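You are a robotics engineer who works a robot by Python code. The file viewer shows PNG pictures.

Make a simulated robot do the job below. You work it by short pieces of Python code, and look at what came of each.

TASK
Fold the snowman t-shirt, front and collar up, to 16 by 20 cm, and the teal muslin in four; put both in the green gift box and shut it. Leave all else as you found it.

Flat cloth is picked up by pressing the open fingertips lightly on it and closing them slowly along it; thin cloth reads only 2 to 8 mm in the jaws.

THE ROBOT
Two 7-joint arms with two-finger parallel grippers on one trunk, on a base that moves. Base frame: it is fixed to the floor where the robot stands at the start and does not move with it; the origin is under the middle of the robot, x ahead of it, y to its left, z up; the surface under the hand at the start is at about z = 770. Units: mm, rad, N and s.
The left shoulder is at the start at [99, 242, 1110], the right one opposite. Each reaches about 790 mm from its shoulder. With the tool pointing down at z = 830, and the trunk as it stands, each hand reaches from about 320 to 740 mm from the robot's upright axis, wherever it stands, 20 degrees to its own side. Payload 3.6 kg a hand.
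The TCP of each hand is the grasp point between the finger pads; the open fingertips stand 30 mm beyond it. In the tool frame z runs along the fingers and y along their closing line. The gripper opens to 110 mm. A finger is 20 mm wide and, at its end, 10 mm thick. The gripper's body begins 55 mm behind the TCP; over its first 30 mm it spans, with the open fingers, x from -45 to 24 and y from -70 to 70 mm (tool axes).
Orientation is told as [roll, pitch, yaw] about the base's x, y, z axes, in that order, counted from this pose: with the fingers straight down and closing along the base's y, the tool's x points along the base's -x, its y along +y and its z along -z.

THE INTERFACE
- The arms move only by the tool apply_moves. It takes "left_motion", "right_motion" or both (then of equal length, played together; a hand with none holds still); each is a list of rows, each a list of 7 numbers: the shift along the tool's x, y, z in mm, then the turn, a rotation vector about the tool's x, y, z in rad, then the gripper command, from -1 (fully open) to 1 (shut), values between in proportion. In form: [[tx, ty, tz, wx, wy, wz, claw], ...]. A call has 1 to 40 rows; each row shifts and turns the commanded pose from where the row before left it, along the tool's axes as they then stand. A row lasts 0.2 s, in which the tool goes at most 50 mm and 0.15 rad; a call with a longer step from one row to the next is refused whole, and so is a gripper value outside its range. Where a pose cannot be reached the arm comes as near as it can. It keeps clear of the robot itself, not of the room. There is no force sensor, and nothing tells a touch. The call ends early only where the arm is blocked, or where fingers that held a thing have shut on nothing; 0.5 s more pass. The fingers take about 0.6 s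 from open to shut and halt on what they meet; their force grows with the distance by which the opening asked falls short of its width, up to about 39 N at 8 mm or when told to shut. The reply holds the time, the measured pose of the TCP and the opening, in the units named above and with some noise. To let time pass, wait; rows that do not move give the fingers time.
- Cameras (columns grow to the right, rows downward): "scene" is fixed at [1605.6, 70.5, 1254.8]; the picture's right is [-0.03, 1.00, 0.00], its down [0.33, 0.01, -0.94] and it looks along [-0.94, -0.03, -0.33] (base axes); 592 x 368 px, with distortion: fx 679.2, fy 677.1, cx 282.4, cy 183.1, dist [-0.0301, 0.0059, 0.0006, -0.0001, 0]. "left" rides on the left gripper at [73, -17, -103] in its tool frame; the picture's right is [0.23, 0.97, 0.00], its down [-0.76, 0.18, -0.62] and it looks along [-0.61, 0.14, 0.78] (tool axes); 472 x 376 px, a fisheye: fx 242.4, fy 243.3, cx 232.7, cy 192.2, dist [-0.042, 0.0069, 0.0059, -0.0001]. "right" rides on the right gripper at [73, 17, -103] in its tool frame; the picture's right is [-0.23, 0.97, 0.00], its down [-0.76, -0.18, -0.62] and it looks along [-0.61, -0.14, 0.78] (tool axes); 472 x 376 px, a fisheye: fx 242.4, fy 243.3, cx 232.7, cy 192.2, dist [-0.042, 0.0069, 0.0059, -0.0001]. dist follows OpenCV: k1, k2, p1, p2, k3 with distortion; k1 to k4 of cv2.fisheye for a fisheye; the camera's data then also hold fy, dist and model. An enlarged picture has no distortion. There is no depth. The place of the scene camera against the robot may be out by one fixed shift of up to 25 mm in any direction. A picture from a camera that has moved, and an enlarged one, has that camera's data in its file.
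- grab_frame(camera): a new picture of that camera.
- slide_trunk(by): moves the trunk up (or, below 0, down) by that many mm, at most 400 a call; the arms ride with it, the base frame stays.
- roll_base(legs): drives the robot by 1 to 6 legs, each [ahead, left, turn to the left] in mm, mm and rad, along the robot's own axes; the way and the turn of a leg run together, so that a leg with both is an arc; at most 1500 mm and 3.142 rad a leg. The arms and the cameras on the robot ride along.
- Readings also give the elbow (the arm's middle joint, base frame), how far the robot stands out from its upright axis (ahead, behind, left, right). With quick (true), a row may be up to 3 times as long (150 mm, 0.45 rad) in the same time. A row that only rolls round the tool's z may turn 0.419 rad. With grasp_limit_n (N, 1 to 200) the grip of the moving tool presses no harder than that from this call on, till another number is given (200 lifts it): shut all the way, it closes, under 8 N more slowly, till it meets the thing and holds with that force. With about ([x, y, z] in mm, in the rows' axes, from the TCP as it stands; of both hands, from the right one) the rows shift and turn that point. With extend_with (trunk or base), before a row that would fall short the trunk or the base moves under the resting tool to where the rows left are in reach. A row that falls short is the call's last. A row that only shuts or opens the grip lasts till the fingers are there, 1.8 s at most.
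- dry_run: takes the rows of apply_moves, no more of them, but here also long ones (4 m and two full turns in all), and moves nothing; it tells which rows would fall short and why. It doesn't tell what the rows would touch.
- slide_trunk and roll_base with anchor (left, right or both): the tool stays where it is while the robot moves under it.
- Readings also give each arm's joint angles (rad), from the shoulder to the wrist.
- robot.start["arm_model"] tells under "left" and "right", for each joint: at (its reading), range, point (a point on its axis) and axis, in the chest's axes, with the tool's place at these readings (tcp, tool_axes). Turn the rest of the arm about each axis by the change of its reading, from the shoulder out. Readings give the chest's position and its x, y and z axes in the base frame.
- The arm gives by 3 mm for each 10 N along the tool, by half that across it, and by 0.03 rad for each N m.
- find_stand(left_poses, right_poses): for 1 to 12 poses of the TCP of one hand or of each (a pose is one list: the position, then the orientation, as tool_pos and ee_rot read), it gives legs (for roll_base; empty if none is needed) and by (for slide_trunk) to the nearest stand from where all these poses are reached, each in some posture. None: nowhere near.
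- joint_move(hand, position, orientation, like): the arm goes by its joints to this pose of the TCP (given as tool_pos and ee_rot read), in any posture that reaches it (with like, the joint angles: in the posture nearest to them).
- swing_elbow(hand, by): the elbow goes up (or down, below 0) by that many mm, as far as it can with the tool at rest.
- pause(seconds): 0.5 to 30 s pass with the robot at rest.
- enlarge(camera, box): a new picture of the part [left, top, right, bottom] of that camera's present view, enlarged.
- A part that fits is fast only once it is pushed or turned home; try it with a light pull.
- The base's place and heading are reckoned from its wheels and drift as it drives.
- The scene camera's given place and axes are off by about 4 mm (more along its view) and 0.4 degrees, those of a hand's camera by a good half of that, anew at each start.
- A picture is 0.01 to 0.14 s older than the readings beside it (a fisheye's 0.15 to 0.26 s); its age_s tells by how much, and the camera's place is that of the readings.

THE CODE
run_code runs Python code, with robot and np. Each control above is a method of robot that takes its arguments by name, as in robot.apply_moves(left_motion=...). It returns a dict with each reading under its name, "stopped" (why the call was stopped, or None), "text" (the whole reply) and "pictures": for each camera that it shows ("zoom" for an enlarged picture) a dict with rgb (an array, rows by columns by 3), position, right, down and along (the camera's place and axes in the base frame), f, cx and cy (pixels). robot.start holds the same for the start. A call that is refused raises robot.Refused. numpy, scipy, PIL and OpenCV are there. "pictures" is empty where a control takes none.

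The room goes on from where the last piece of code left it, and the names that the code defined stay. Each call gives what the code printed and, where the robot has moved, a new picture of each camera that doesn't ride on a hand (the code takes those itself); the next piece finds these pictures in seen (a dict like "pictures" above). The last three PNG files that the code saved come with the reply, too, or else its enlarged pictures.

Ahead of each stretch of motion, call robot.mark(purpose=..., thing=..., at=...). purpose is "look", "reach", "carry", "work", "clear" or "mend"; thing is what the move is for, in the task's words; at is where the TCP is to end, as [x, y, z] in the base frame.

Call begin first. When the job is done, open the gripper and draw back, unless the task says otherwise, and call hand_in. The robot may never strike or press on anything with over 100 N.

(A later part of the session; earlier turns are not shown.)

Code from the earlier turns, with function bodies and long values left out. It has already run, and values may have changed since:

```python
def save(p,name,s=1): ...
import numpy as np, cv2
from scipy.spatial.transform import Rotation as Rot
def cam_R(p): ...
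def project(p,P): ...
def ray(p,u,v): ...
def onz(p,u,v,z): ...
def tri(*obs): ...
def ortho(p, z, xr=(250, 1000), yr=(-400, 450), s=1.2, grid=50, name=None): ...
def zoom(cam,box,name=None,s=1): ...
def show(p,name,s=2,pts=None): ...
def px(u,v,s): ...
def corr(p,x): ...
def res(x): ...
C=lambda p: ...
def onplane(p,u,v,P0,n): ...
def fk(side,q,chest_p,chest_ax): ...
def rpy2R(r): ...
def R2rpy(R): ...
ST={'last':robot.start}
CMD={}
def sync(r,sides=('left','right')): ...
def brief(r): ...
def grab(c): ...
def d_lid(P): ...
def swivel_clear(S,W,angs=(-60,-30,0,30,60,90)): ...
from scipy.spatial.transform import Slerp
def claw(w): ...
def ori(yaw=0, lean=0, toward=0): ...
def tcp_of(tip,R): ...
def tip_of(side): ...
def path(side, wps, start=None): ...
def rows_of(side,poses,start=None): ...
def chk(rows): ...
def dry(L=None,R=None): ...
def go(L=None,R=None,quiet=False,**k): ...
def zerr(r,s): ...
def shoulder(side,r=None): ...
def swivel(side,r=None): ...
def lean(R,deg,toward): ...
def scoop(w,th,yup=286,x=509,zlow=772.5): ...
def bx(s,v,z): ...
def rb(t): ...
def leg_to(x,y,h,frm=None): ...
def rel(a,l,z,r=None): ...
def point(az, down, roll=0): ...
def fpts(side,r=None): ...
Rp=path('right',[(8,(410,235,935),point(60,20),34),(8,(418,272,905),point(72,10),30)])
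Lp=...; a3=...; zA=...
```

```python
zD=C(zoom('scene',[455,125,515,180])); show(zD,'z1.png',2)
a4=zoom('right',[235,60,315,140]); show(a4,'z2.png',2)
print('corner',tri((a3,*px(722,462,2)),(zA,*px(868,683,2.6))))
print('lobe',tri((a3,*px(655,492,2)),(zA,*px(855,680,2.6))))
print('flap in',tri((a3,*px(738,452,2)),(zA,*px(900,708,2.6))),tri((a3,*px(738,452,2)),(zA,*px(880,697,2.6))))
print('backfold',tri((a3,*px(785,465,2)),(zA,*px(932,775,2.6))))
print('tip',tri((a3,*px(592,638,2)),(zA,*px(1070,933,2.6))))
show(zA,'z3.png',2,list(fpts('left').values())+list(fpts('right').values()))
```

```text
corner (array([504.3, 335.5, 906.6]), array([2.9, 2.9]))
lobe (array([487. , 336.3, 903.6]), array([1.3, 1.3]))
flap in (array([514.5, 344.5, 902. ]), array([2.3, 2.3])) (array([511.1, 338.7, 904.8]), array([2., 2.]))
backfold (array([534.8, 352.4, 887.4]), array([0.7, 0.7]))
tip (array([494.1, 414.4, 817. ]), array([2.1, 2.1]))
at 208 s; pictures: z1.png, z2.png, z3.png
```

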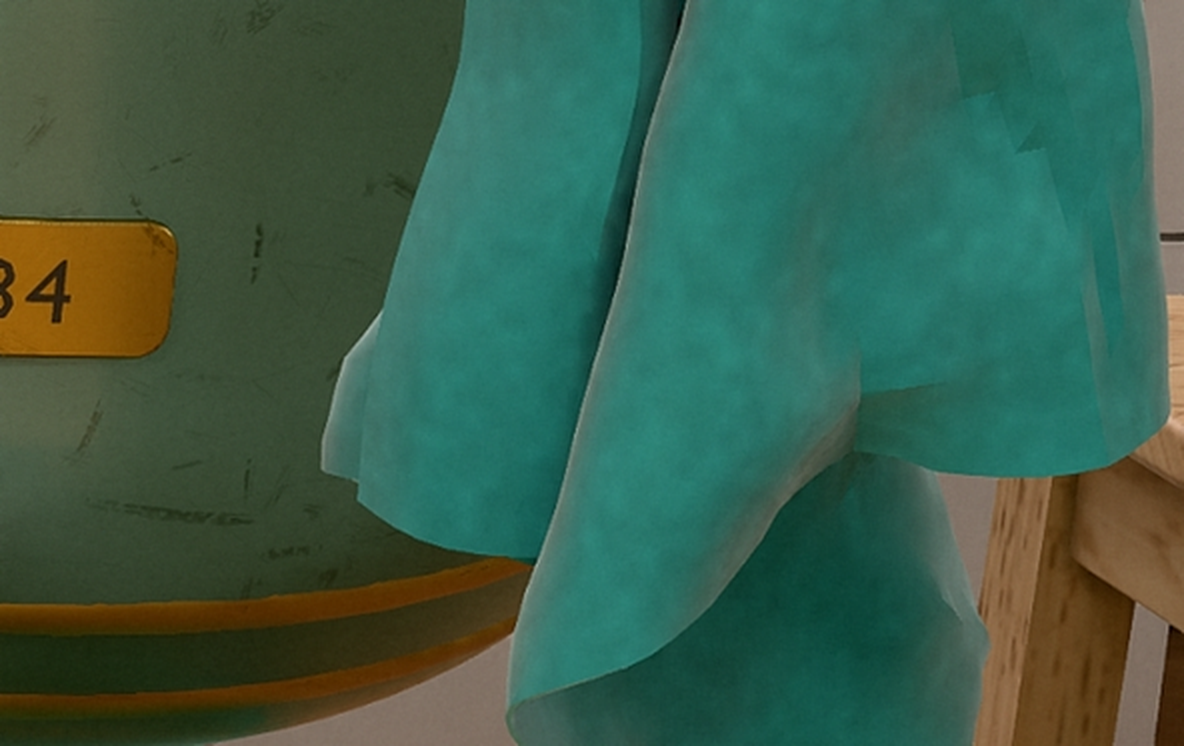

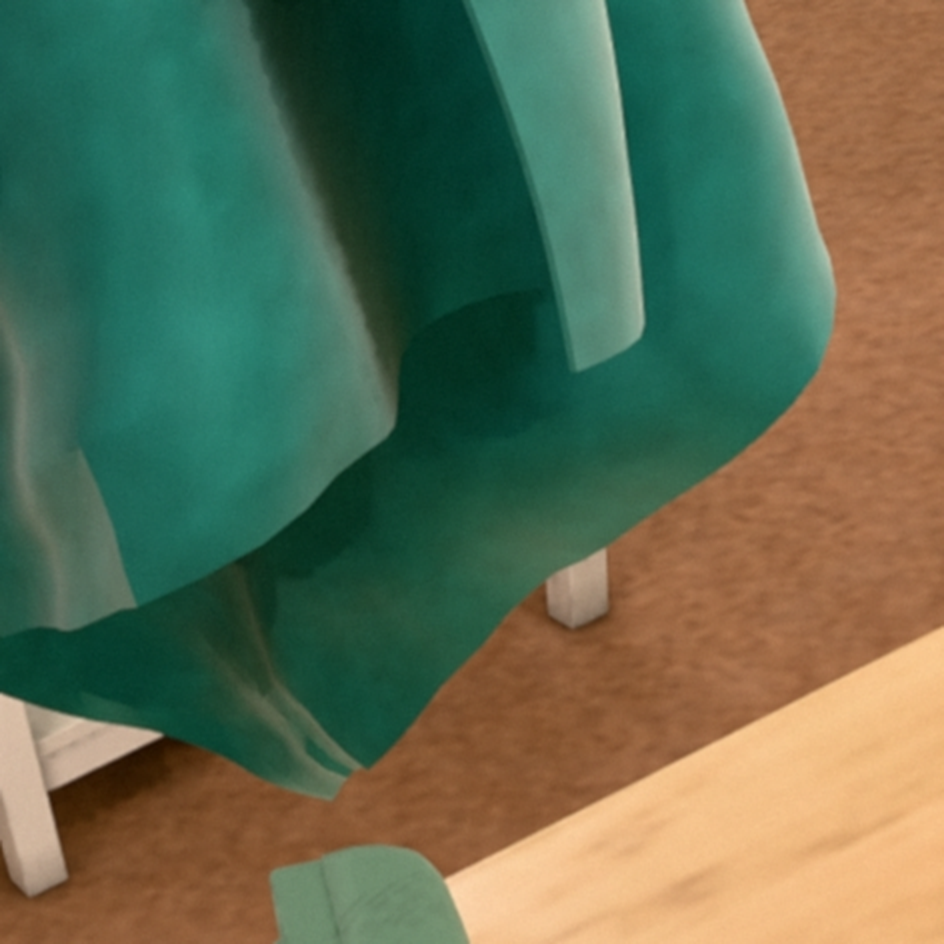

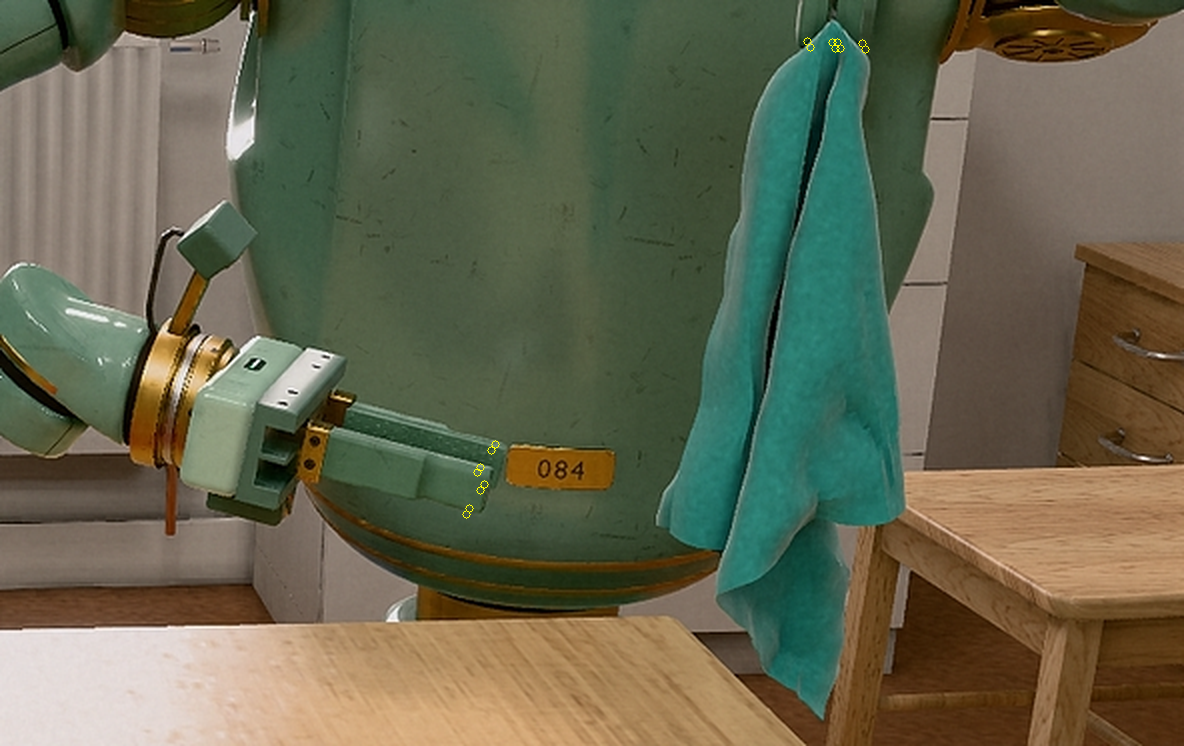

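```python
def shift(p,d): q=dict(p); q['position']=np.array(p['position'])+np.array(d,float); return q
zAs=shift(zA,(0,-6,0)); zDs=shift(zD,(0,-6,0))
Dc,e=tri((a4,*px(573,372,2)),(zDs,*px(358,498,2))); print(Dc,e)
RG=point(52,8); fdir=RG[:,2]; side=np.array([np.sin(np.radians(52)),-np.cos(np.radians(52)),0])
pre=Dc+np.array([0,0,14])+3*side-24*fdir
Rp=path('right',[(6,pre-22*fdir-8*side,point(56,8),22),(3,pre,RG,20)])
if dry(None,Rp):
    robot.mark(purpose='reach',thing='teal muslin',at=list(tcp_of(pre+44*fdir,RG).round()))
    r=go(None,Rp); print(swivel('right'),pre)
    a5=zoom('right',[170,80,300,210]); show(a5,'z2.png',2,[pre+k*fdir+sx*RG[:,0]*10 for k in (0,24,44) for sx in(-1,1)])
    zD=C(zoom('scene',[440,120,515,180])); show(zD,'z1.png',2)
```

```text
[496.5 333.6 902.9] [0.9 0.9]
R (np.float64(10.4), np.float64(0.047), 9)
every row is in reach
t 210.6 stopped None base [-56.0, 370.5, -0.097] chest [38.8, 381.1, 1117.3]
  left [454.7, 398.8, 1135.1] [0.0, 0.002, 2.937] open 1.9 elbow [354.9, 636.1, 1227.9] err [-0.3 -1.2 -0.9]
     q [2.171, 0.295, -1.382, 1.471, 2.843, -2.445, -1.044]
  right [467.0, 288.5, 924.1] [0.019, 1.429, -2.215] open 18.9 elbow [206.1, -120.2, 1029.9] err [ 1.1 -1.1 -0.3]
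     q [1.445, 0.869, -1.723, 2.07, -0.754, -0.335, -1.009]
(0, 80) [484.23195466 313.02481028 920.24015442]
at 211 s; pictures: scene, z2.png, z1.png
```

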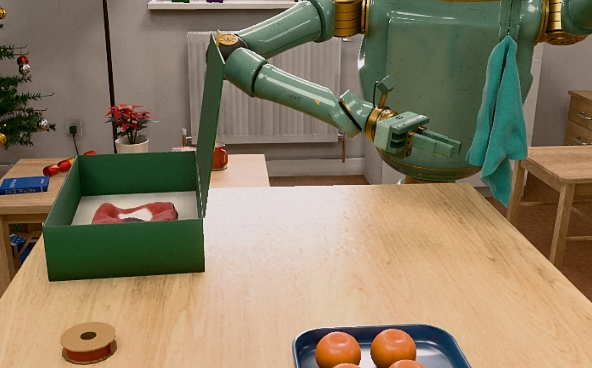

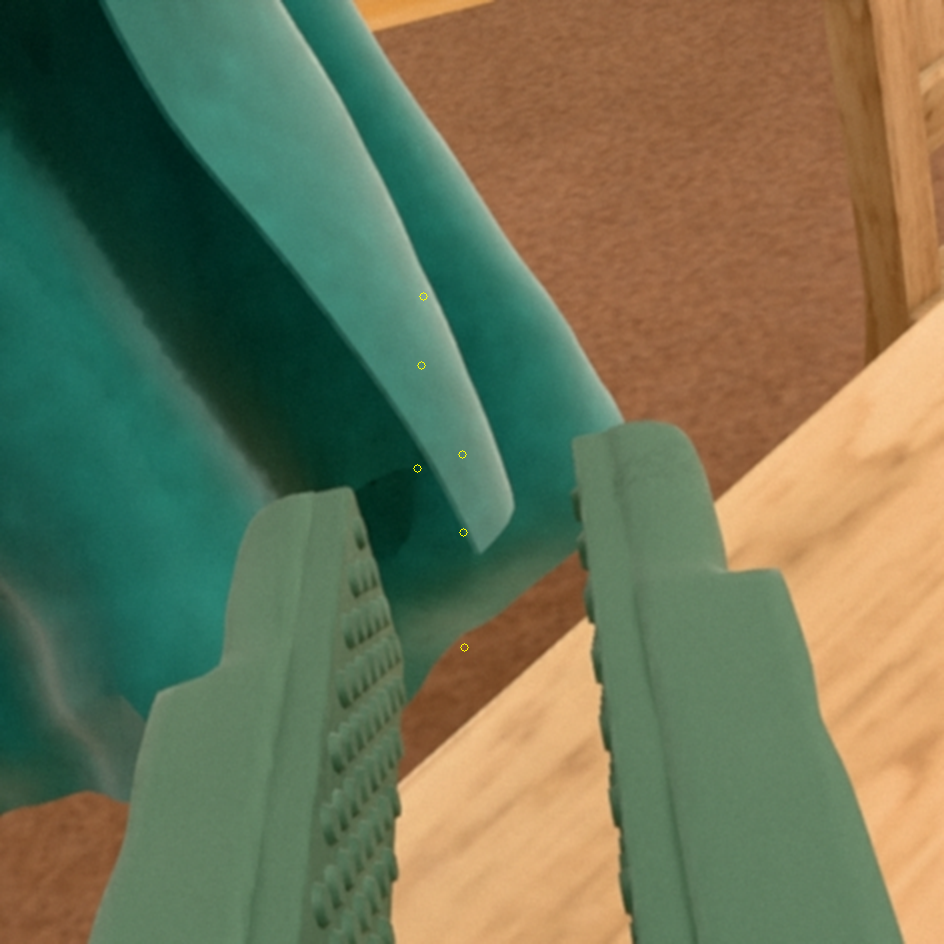

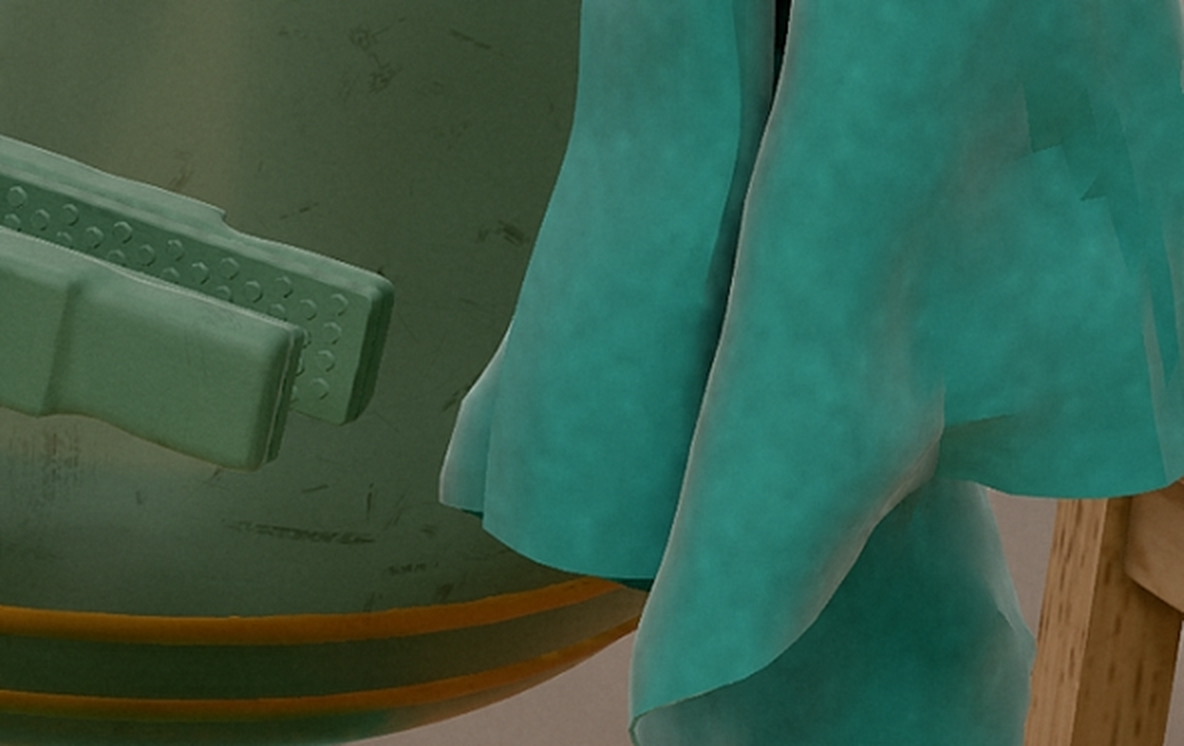

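```python
Dc2,e=tri((a5,*px(479,552,2)),(shift(zD,(0,-6,0)),*px(483,527,2))); 
Rm_=rpy2R(r['right_ee_rot']); tipm=np.array(r['right_tool_pos'])+30*Rm_[:,2]
loc=Rm_.T@(Dc2-tipm); print(Dc2,e,loc.round(1))
want=np.array([-11,-1.5,-19.]); d=Rm_@(want-loc); print(d.round(1))
Lp=path('left',[(3,tip_of('left')+d*.2,None,0),(6,tip_of('left')+d*.85,None,0),(3,tip_of('left')+d,None,0)])
if dry(Lp):
    robot.mark(purpose='work',thing='teal muslin',at=list(Lp[-1][0].round()))
    r=go(Lp)
    a5=zoom('right',[170,80,300,210]); show(a5,'z2.png',1.7)
    zD=C(zoom('scene',[430,115,505,175])); show(zD,'z1.png',1.8)
```

```text
[500.6 333.8 902.7] [1.5 1.5] [-13.2  -1.5  28.8]
[-29. -37.   9.]
L (np.float64(6.0), np.float64(0.0), 12)
every row is in reach
t 213.4 stopped None base [-56.0, 370.5, -0.097] chest [38.4, 381.0, 1117.9]
  left [425.2, 362.3, 1143.8] [0.002, 0.002, 2.935] open 1.9 elbow [346.0, 611.2, 1252.9] err [-0.8 -0.7 -1.2]
     q [2.255, 0.211, -1.449, 1.471, 2.847, -2.314, -1.059]
  right [467.0, 288.6, 924.1] [0.019, 1.429, -2.215] open 18.9 elbow [206.0, -119.1, 1030.0] err [ 1.1 -1.  -0.3]
     q [1.44, 0.869, -1.719, 2.066, -0.759, -0.332, -1.007]
at 214 s; pictures: scene, z2.png, z1.png
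```

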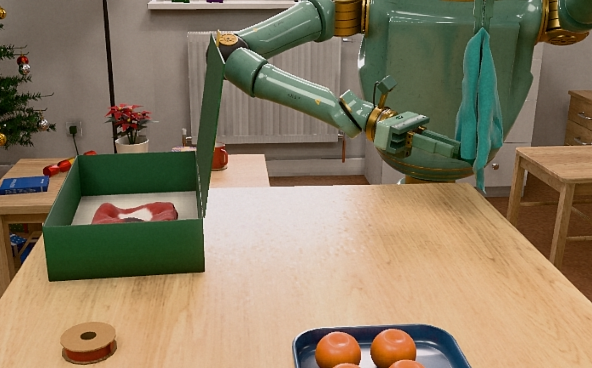

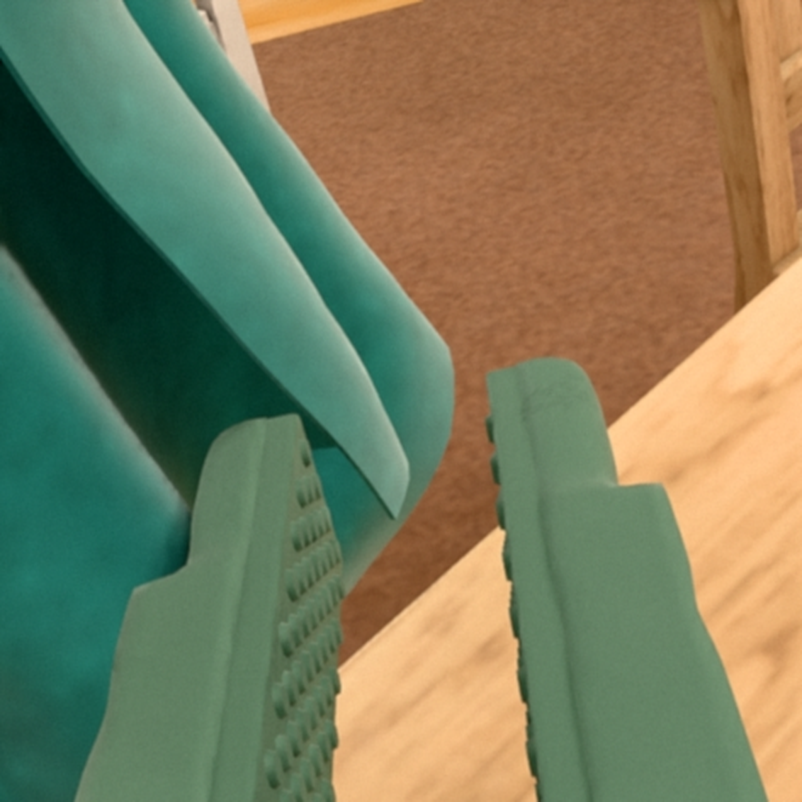

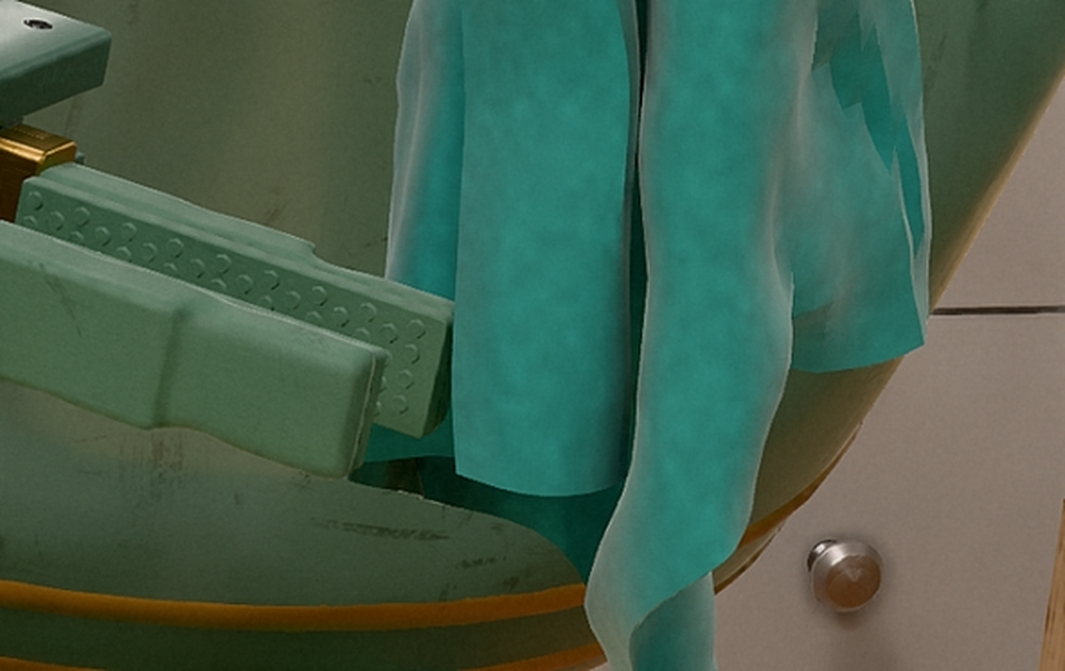

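```python
robot.mark(purpose='mend',thing='teal muslin',at=list(CMD['right'][0].round()))
back=np.array([np.cos(np.radians(52)),np.sin(np.radians(52)),0])*36
# roll so that the finger's top leans to the left
Rr=Rot.from_rotvec(RG[:,2]*np.radians(-8)).as_matrix()@RG
print('top leans left:',(Rr[:,0]@side).round(2))
Lp=path('left',[(3,tip_of('left')+back*.4,None,0),(4,tip_of('left')+back,None,0),(3,None,None,0)])
Rp=path('right',[(5,None,None,20),(5,tip_of('right')+4*side,Rr,20)])
r=go(Lp,Rp)
Rm_=rpy2R(r['right_ee_rot']); tipm=np.array(r['right_tool_pos'])+30*Rm_[:,2]; w_=r['right_opening']
a5=zoom('right',[170,80,300,210]); show(a5,'z2.png',2,[tipm+k*Rm_[:,2]+sx*Rm_[:,0]*10+sy*Rm_[:,1] for k in (12,) for sx in(-1,0,1) for sy in (-w_/2,-w_/2-10,w_/2,w_/2+10)])
zD=C(zoom('scene',[430,115,505,175])); show(zD,'z1.png',1.8)
```

```text
top leans left: -0.14
t 216.1 stopped None base [-56.0, 370.5, -0.097] chest [38.4, 381.0, 1117.9]
  left [447.3, 390.6, 1144.0] [0.002, 0.0, 2.935] open 1.9 elbow [346.8, 631.1, 1247.9] err [-0.9 -0.7 -1. ]
     q [2.241, 0.278, -1.454, 1.459, 2.85, -2.358, -1.11]
  right [469.7, 286.1, 923.7] [0.787, 1.372, -1.437] open 18.9 elbow [206.9, -119.9, 1033.9] err [ 0.6 -1.1 -0.7]
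     q [1.461, 0.869, -1.742, 2.054, -0.826, -0.33, -1.07]
at 216 s; pictures: scene, z2.png, z1.png
```

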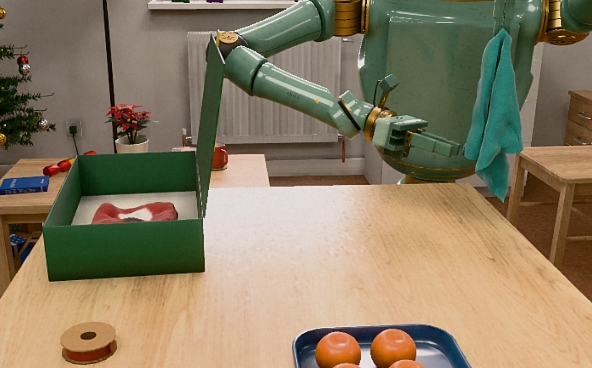

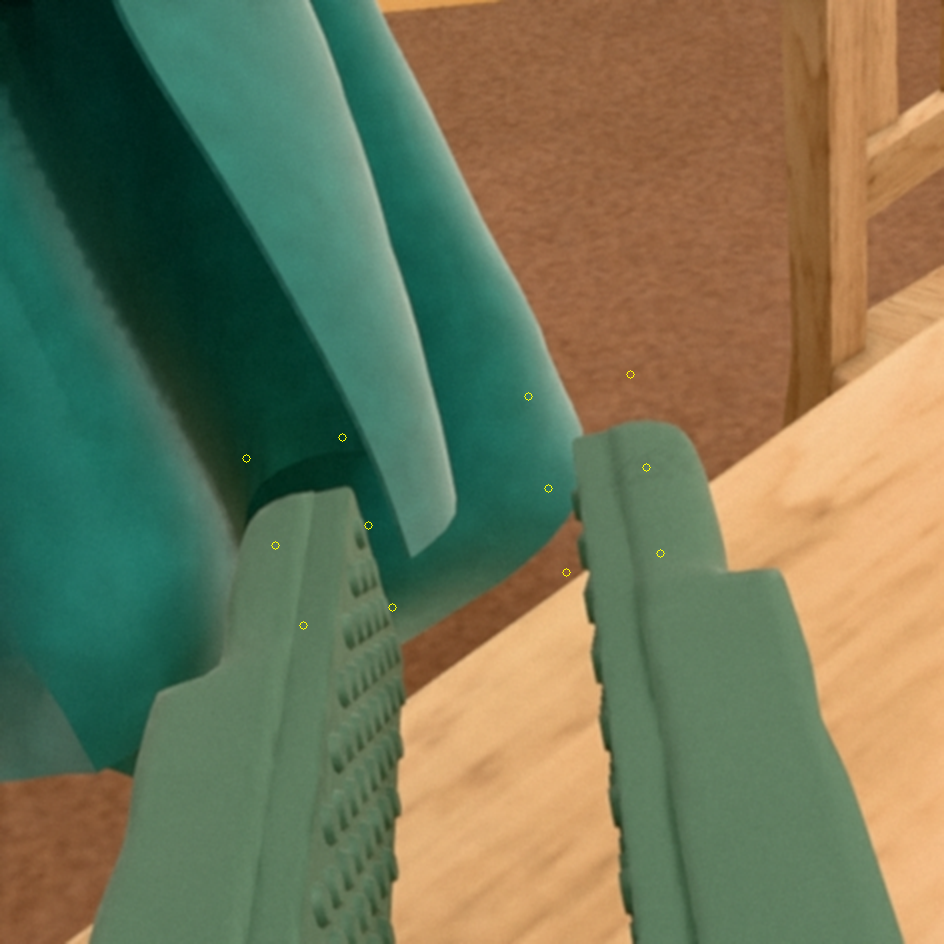

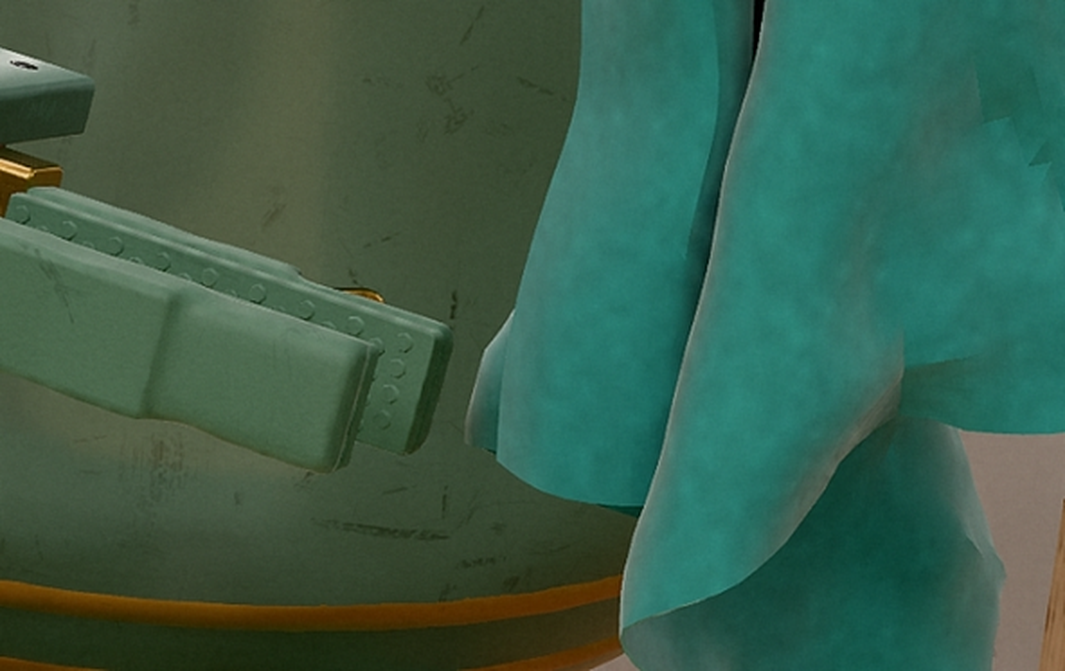

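```python
Dc3,e=tri((a5,*px(412,556,2)),(shift(zD,(0,-6,0)),*px(496,459,1.8))); loc=Rm_.T@(Dc3-tipm); print(Dc3,e,loc.round(1))
d=Rm_@np.array([-11-loc[0],0.5,-19-loc[2]]); print(d.round(1))
Lp=path('left',[(3,tip_of('left')+d*.2,None,0),(6,tip_of('left')+d*.85,None,0),(3,tip_of('left')+d,None,0)])
robot.mark(purpose='work',thing='teal muslin',at=list(Lp[-1][0].round()))
r=go(Lp)
a5=zoom('right',[170,80,300,210]); show(a5,'z2.png',1.7)
zD=C(zoom('scene',[430,115,505,175])); show(zD,'z1.png',1.8)
```

```text
[493.1 326.5 911.1] [2.1 2.1] [-5.1 -7.2 17.5]
[-21.7 -30.   -0.7]
t 219.1 stopped None base [-56.0, 370.5, -0.097] chest [38.4, 380.9, 1117.9]
  left [425.5, 360.2, 1143.6] [0.002, 0.002, 2.935] open 1.9 elbow [345.9, 608.7, 1254.0] err [-0.9 -1.1 -0.7]
     q [2.257, 0.206, -1.45, 1.464, 2.845, -2.311, -1.063]
  right [469.6, 286.0, 923.7] [0.783, 1.372, -1.438] open 18.9 elbow [206.9, -119.9, 1033.9] err [ 0.5 -1.2 -0.7]
     q [1.461, 0.869, -1.742, 2.054, -0.826, -0.33, -1.07]
at 219 s; pictures: scene, z2.png, z1.png
```

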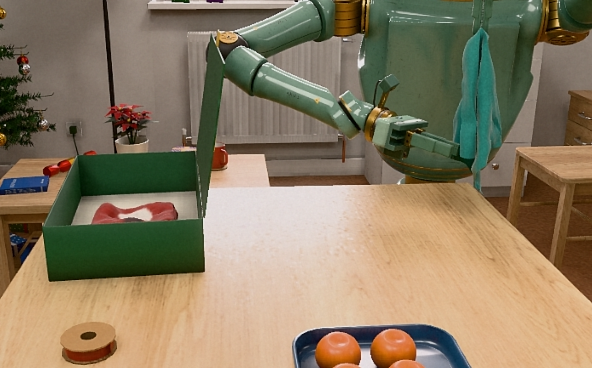

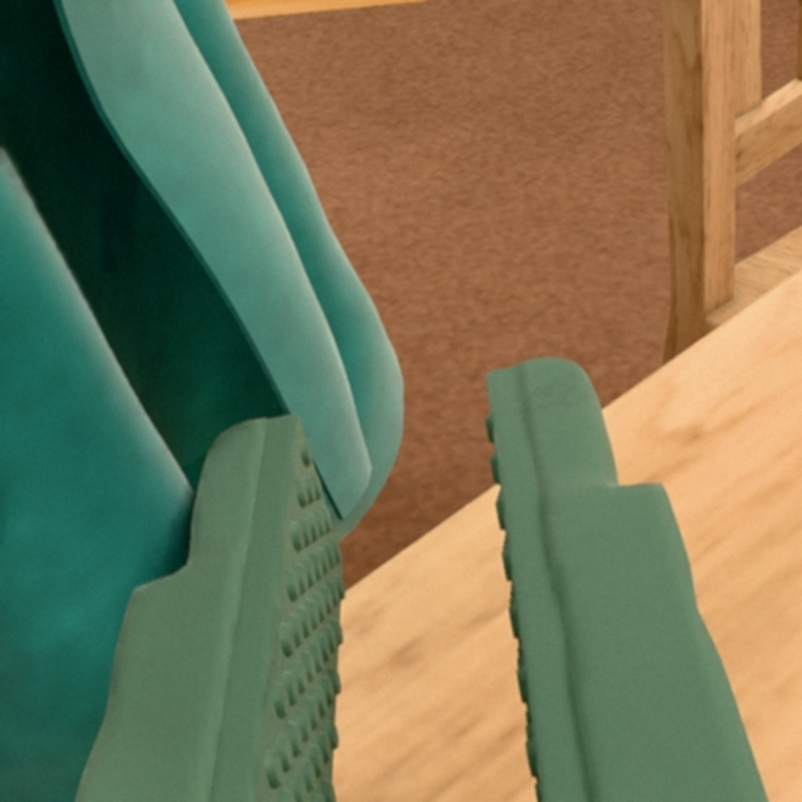

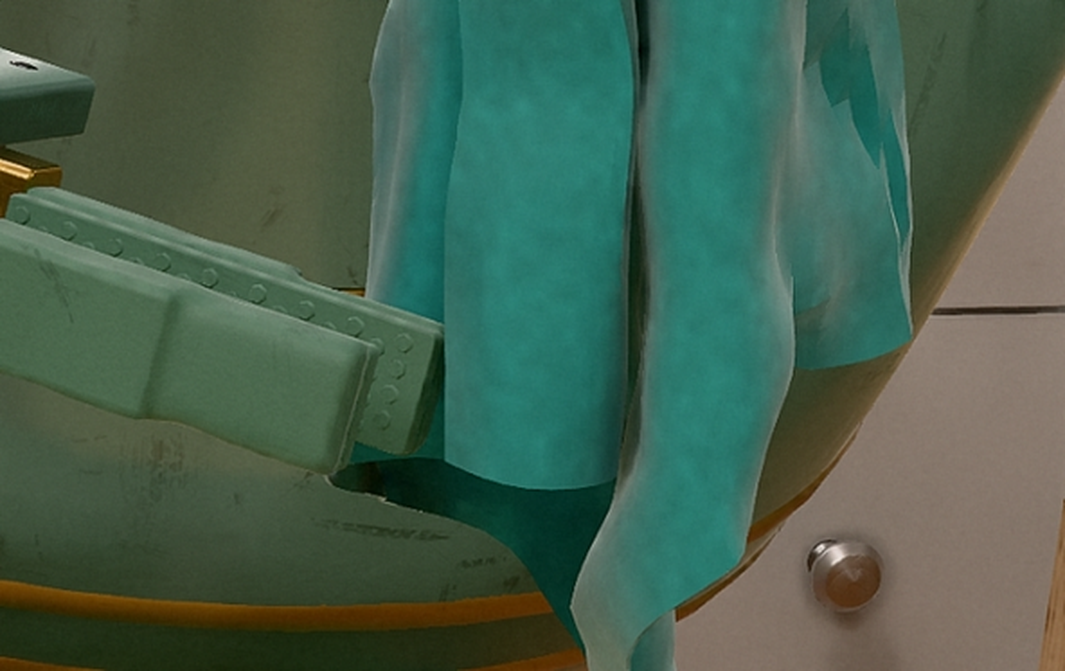

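```python
t0=tip_of('left')
Lp=path('left',[(5,t0+[30,38,0],ori(-195),0),(9,(503,412,t0[2]),ori(-227),0),(3,None,None,0)])
Rp=path('right',[(8,None,None,20),(6,None,None,26),(3,None,None,26)])
if dry(Lp,Rp):
    robot.mark(purpose='mend',thing='teal muslin',at=list(Lp[-1][0].round()))
    r=go(Lp,Rp)
    Rm_=rpy2R(r['right_ee_rot']); tipm=np.array(r['right_tool_pos'])+30*Rm_[:,2]; w_=r['right_opening']
    a5=zoom('right',[160,60,300,200]); show(a5,'z2.png',2,[tipm+k*Rm_[:,2]+sx*Rm_[:,0]*10+sy*Rm_[:,1] for k in (25,) for sx in(-1,0,1) for sy in (-w_/2,-w_/2-10,w_/2,w_/2+10)])
    zD=C(zoom('scene',[440,115,525,180])); show(zD,'z1.png',2)
```

```text
L (np.float64(11.6), np.float64(0.062), 17)
R (np.float64(0.0), np.float64(0.0), 17)
every row is in reach
t 222.8 stopped None base [-56.0, 370.5, -0.097] chest [38.4, 381.0, 1117.9]
  left [502.8, 411.0, 1143.4] [-0.004, -0.002, 2.327] open 1.9 elbow [352.9, 625.0, 1237.9] err [-0.2 -1.  -0.9]
     q [2.204, 0.258, -1.463, 1.248, 2.82, -2.45, -1.855]
  right [469.9, 285.9, 923.9] [0.778, 1.368, -1.447] open 24.8 elbow [208.1, -120.1, 1036.1] err [ 0.8 -1.3 -0.5]
     q [1.473, 0.869, -1.752, 2.056, -0.81, -0.337, -1.077]
at 223 s; pictures: scene, z2.png, z1.png
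```

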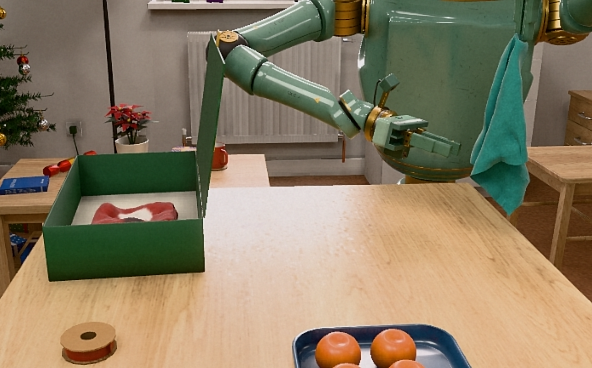

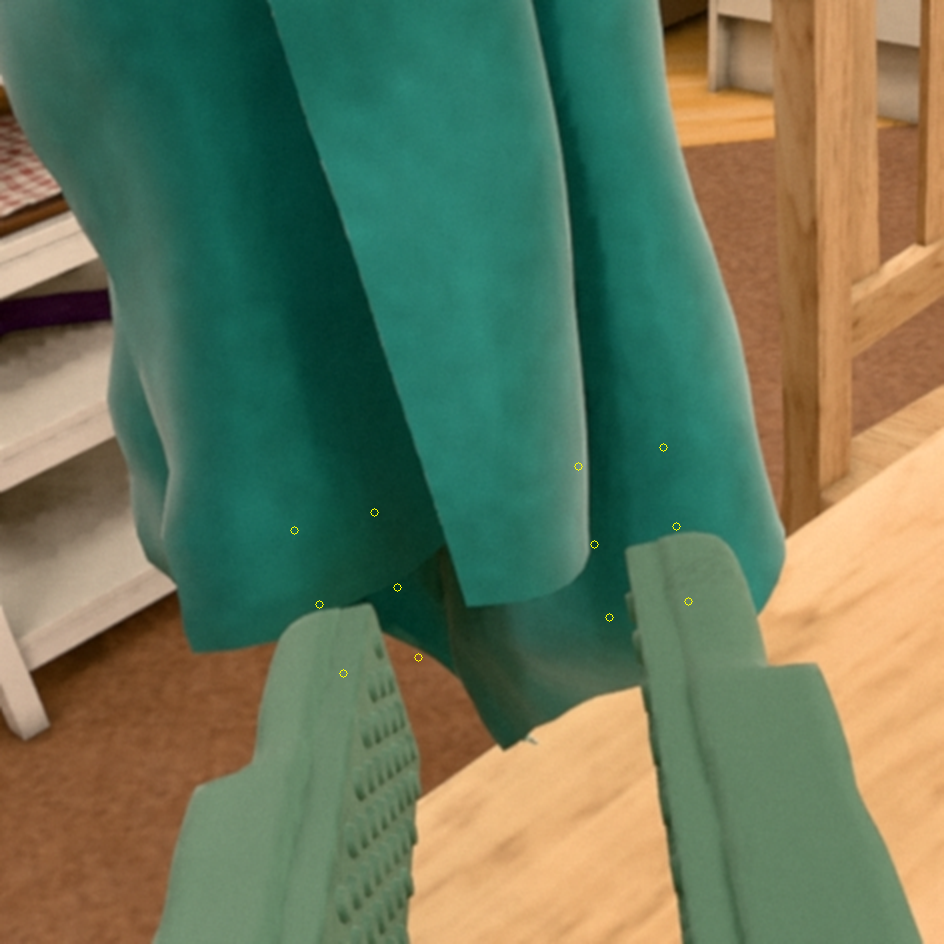

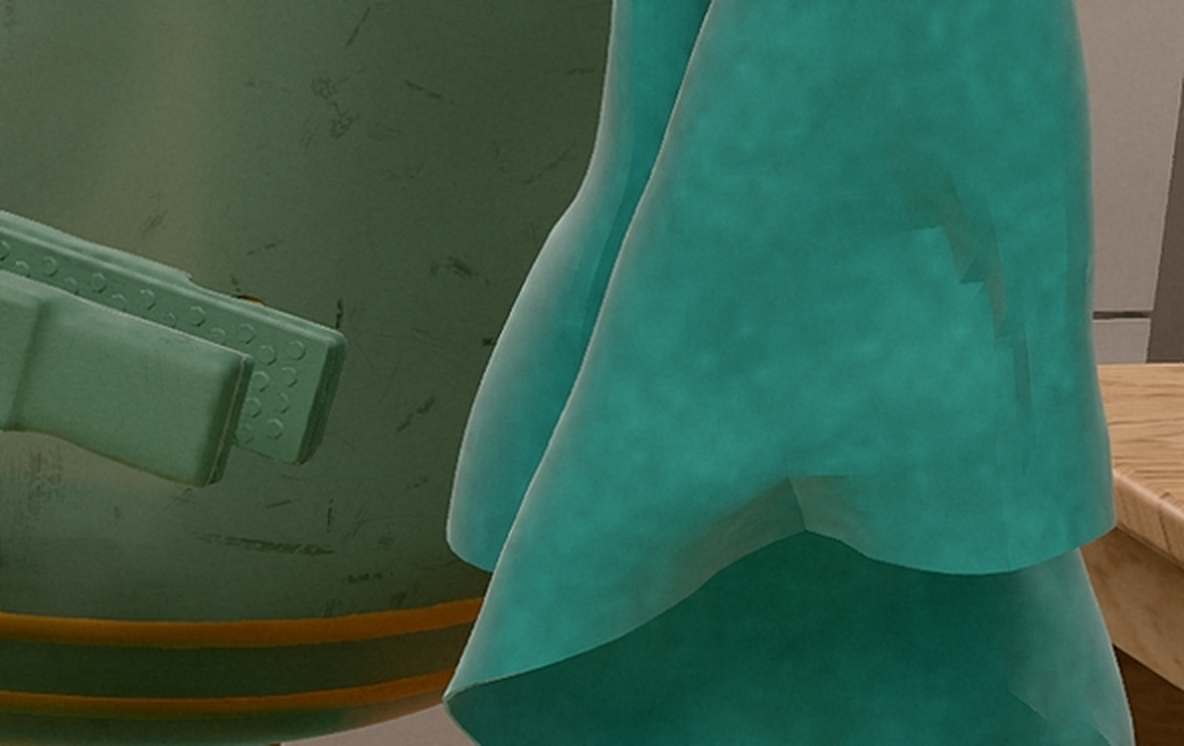

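```python
for zz in (908,911.5,915):
    q=onz(a5,*px(467,605,2),zz); print(zz,q.round(1),(Rm_.T@(q-tipm)).round(1))
print(tri((a5,*px(530,597,2)),(shift(zD,(0,-6,0)),*px(449,543,2))))
loc=Rm_.T@(onz(a5,*px(467,605,2),911)-tipm)
d=Rm_@np.array([-9-loc[0],-10.5-loc[1],-18-loc[2]]); print(d.round(1))
Lp=path('left',[(3,tip_of('left')+d*.2,None,0),(6,tip_of('left')+d*.85,None,0),(3,tip_of('left')+d,None,0)])
Rp=path('right',[(1,None,None,31),(11,None,None,31)])
robot.mark(purpose='work',thing='teal muslin',at=list(Lp[-1][0].round()))
r=go(Lp,Rp)
a5=zoom('right',[160,80,300,220]); show(a5,'z2.png',1.7)
zD=C(zoom('scene',[430,115,505,175])); show(zD,'z1.png',1.8)
```

```text
908 [502.5 334.3 908. ] [-6.7 -5.2 29.9]
911.5 [499.7 330.2 911.5] [-4.  -4.5 24.4]
915 [496.9 326.  915. ] [-1.4 -3.7 19. ]
(array([511.5, 333.5, 906.5]), array([1.2, 1.2]))
[-30.9 -31.1   0.9]
t 226.0 stopped None base [-56.0, 370.5, -0.097] chest [38.4, 381.0, 1117.9]
  left [471.5, 380.0, 1144.4] [-0.004, -0.002, 2.327] open 1.9 elbow [349.9, 611.0, 1245.0] err [-0.6 -0.9 -0.8]
     q [2.229, 0.213, -1.463, 1.318, 2.831, -2.391, -1.778]
  right [469.6, 286.1, 924.6] [0.78, 1.374, -1.445] open 30.8 elbow [208.0, -120.1, 1035.1] err [ 0.5 -1.1  0.2]
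     q [1.468, 0.869, -1.749, 2.058, -0.812, -0.339, -1.073]
at 226 s; pictures: scene, z2.png, z1.png
```

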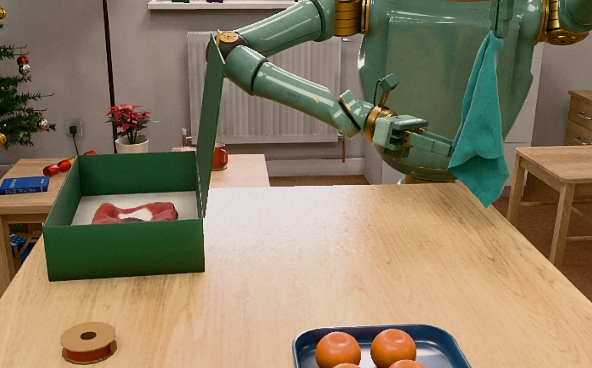

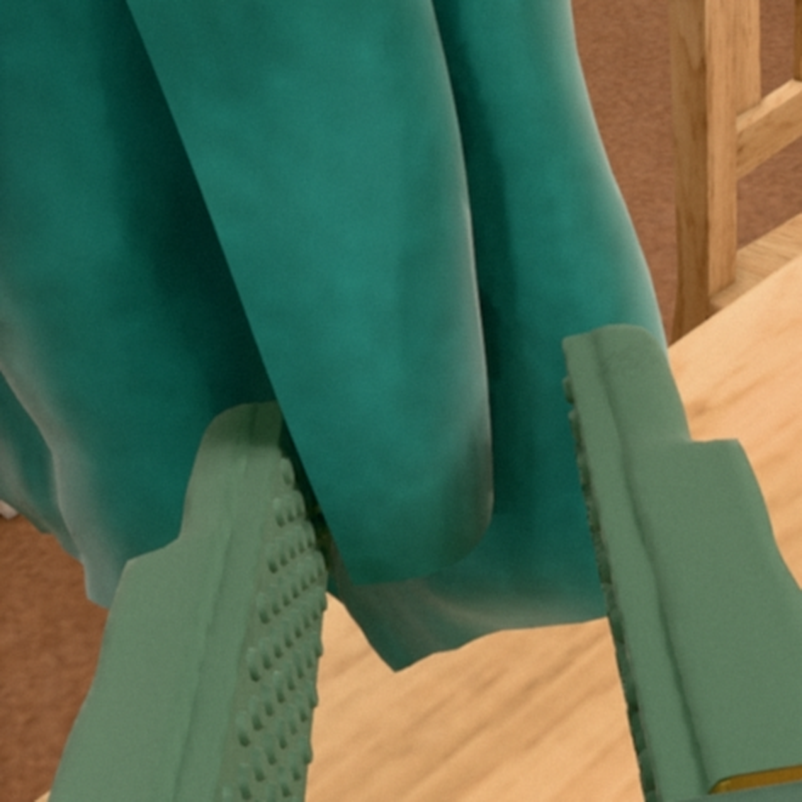

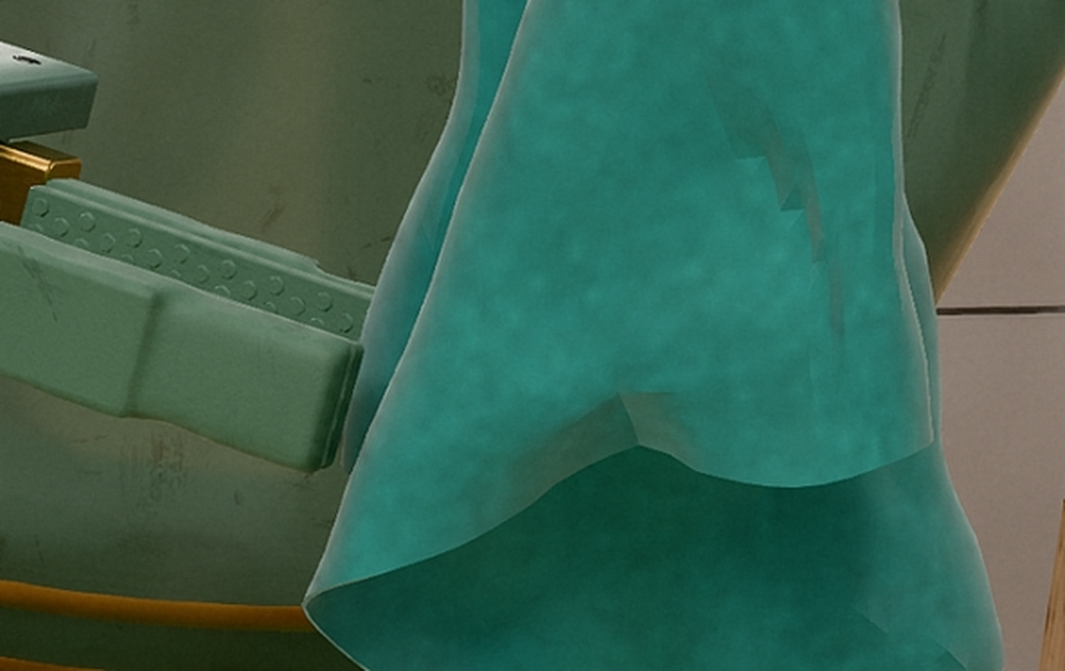

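```python
Rm_=rpy2R(r['right_ee_rot']); tipm=np.array(r['right_tool_pos'])+30*Rm_[:,2]
for zz in (909,912,915):
    q=onz(a5,*px(352,585,1.7),zz); print(zz,q.round(1),(Rm_.T@(q-tipm)).round(1))
Rc=CMD['right'][1]
robot.mark(purpose='work',thing='teal muslin',at=list(CMD['right'][0].round()))
r=go(None,path('right',[(5,tip_of('right')+4*Rc[:,2]-7*Rc[:,1],None,0),(3,None,None,0)]))
a5=zoom('right',[160,80,300,220]); show(a5,'z2.png',1.7)
zD=C(zoom('scene',[430,115,505,175])); show(zD,'z1.png',1.8)
```

```text
909 [473.4 306.4 909. ] [-11.5 -11.2  -9.7]
912 [471.8 303.6 912. ] [ -9.  -10.4 -13.3]
915 [470.2 300.8 915. ] [ -6.6  -9.6 -16.8]
t 228.3 stopped None base [-56.0, 370.5, -0.097] chest [38.4, 380.9, 1117.9]
  left [471.6, 380.0, 1144.4] [-0.004, -0.002, 2.327] open 1.9 elbow [349.9, 610.0, 1245.2] err [-0.5 -0.9 -0.8]
     q [2.229, 0.213, -1.463, 1.316, 2.831, -2.391, -1.778]
  right [466.9, 292.8, 922.7] [0.778, 1.373, -1.442] open 1.9 elbow [212.1, -115.9, 1034.8] err [ 0.9 -1.6 -0.2]
     q [1.473, 0.852, -1.765, 2.061, -0.791, -0.361, -1.086]
at 228 s; pictures: scene, z2.png, z1.png
```

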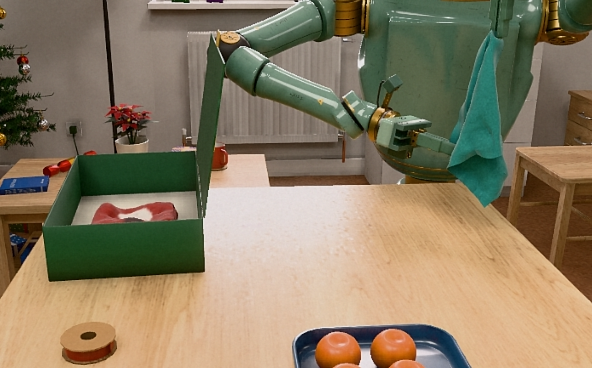

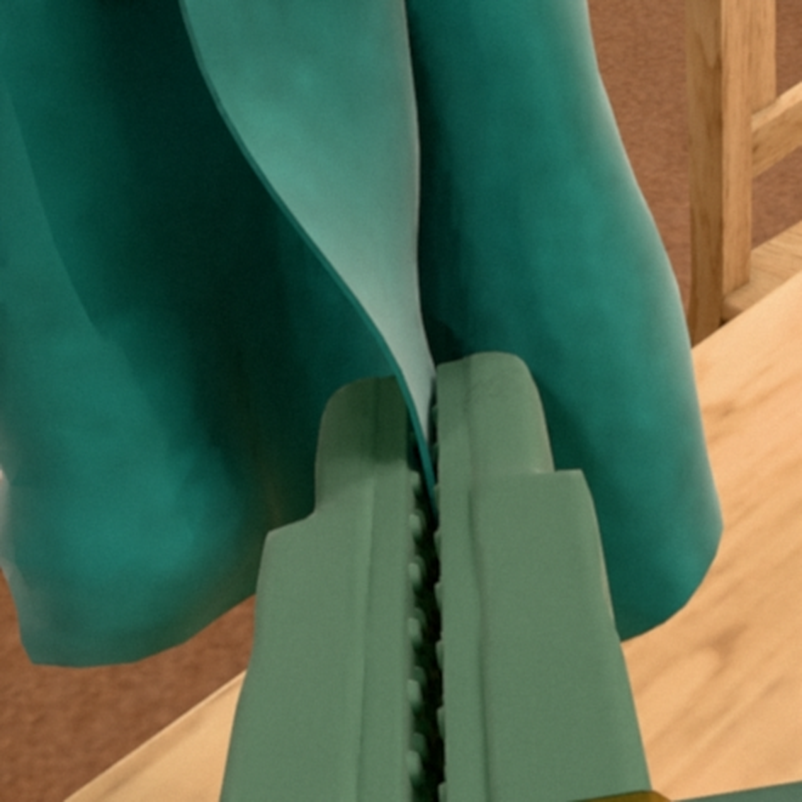

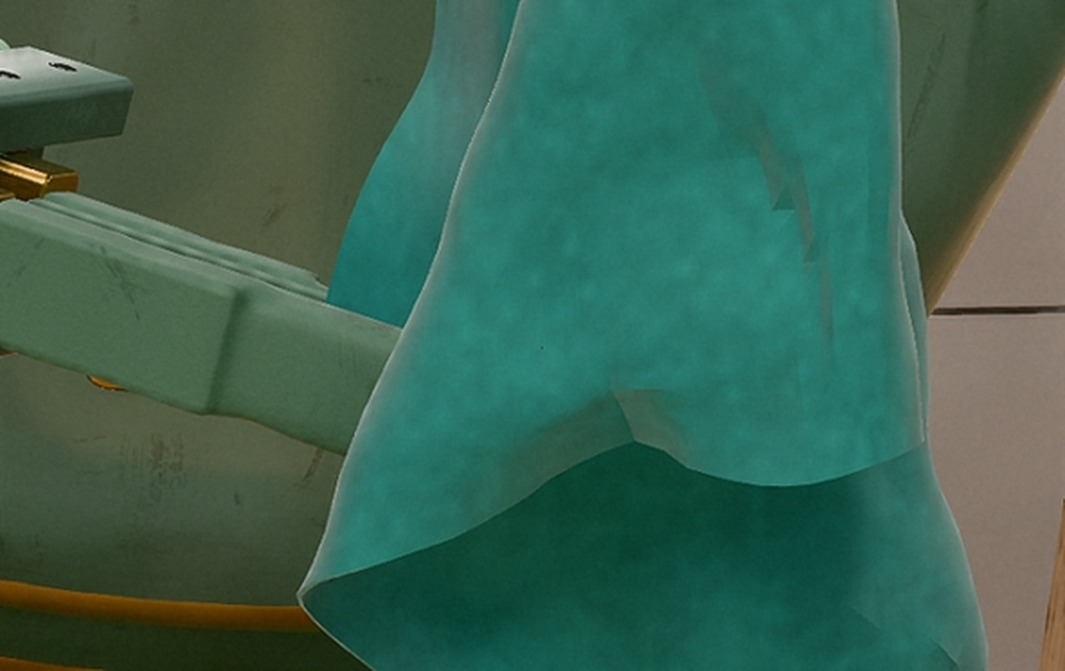

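```python
tl0,tr0=tip_of('left'),tip_of('right'); print(np.linalg.norm(tl0-tr0))
c0=(tl0+tr0)/2; e0=(tl0-tr0)/np.linalg.norm(tl0-tr0); c1=np.array([440,318,1045.]); e1=np.array([0,1.,0])
RL2=ori(-270,20,90); RR2=ori(-90,3,-90)
SL=Slerp([0,1],Rot.from_matrix([CMD['left'][1],RL2])); SR=Slerp([0,1],Rot.from_matrix([CMD['right'][1],RR2]))
Lp=[];Rp=[]; N=22
for k in range(1,N+1):
    u=k/N; u=0.5*u+0.5*(3*u*u-2*u**3); om=np.arccos(e0@e1); e=(np.sin((1-u)*om)*e0+np.sin(u*om)*e1)/np.sin(om)
    Ld=205-10*np.sin(np.pi*u)-5*u; c=c0+(c1-c0)*u+np.array([0,0,15*np.sin(np.pi*u)])
    a_,b_=SL(u).as_matrix(),SR(u).as_matrix()
    Lp.append((tcp_of(c+e*Ld/2,a_),a_,0)); Rp.append((tcp_of(c-e*Ld/2,b_),b_,0))
print([swivel_clear(shoulder('right'),p-192*R[:,2],(-15,0,15)) for p,R,g in Rp[::3]])
if dry(Lp,Rp):
    robot.mark(purpose='work',thing='teal muslin',at=list(Rp[-1][0].round()))
    r=go(Lp,Rp); print(swivel('right'))
    zA=C(zoom('scene',[370,50,560,230])); show(zA,'z3.png',2.4)
    a=zoom('right',[100,0,380,260]); show(a,'z1.png',1.5); b=zoom('left',[100,0,380,260]); show(b,'z2.png',1.5)
```

```text
206.70214511517383
[(364, [98, 67, 42]), (353, [91, 68, 53]), (352, [77, 62, 75]), (366, [56, 64, 105]), (391, [39, 72, 127]), (418, [54, 89, 143]), (441, [82, 111, 158]), (456, [104, 128, 169])]
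L (np.float64(6.5), np.float64(0.047), 22)
R (np.float64(11.1), np.float64(0.083), 22)
every row is in reach
t 233.8 stopped None base [-56.0, 370.5, -0.097] chest [38.8, 380.8, 1117.3]
  left [439.6, 427.3, 1072.0] [0.0, 0.351, 1.569] open 1.9 elbow [363.0, 702.9, 1093.0] err [-0.4 -1.  -1.2]
     q [1.67, 0.508, -0.927, 1.861, 2.517, -2.309, -2.417]
  right [440.2, 215.1, 1074.2] [0.005, 0.056, -1.571] open 1.9 elbow [206.0, 3.9, 1334.8] err [ 0.2 -1.3 -0.8]
     q [2.712, 0.38, -2.337, 1.723, -1.098, 1.401, -1.227]
(46, 282)
at 234 s; pictures: scene, z3.png, z1.png, z2.png
```

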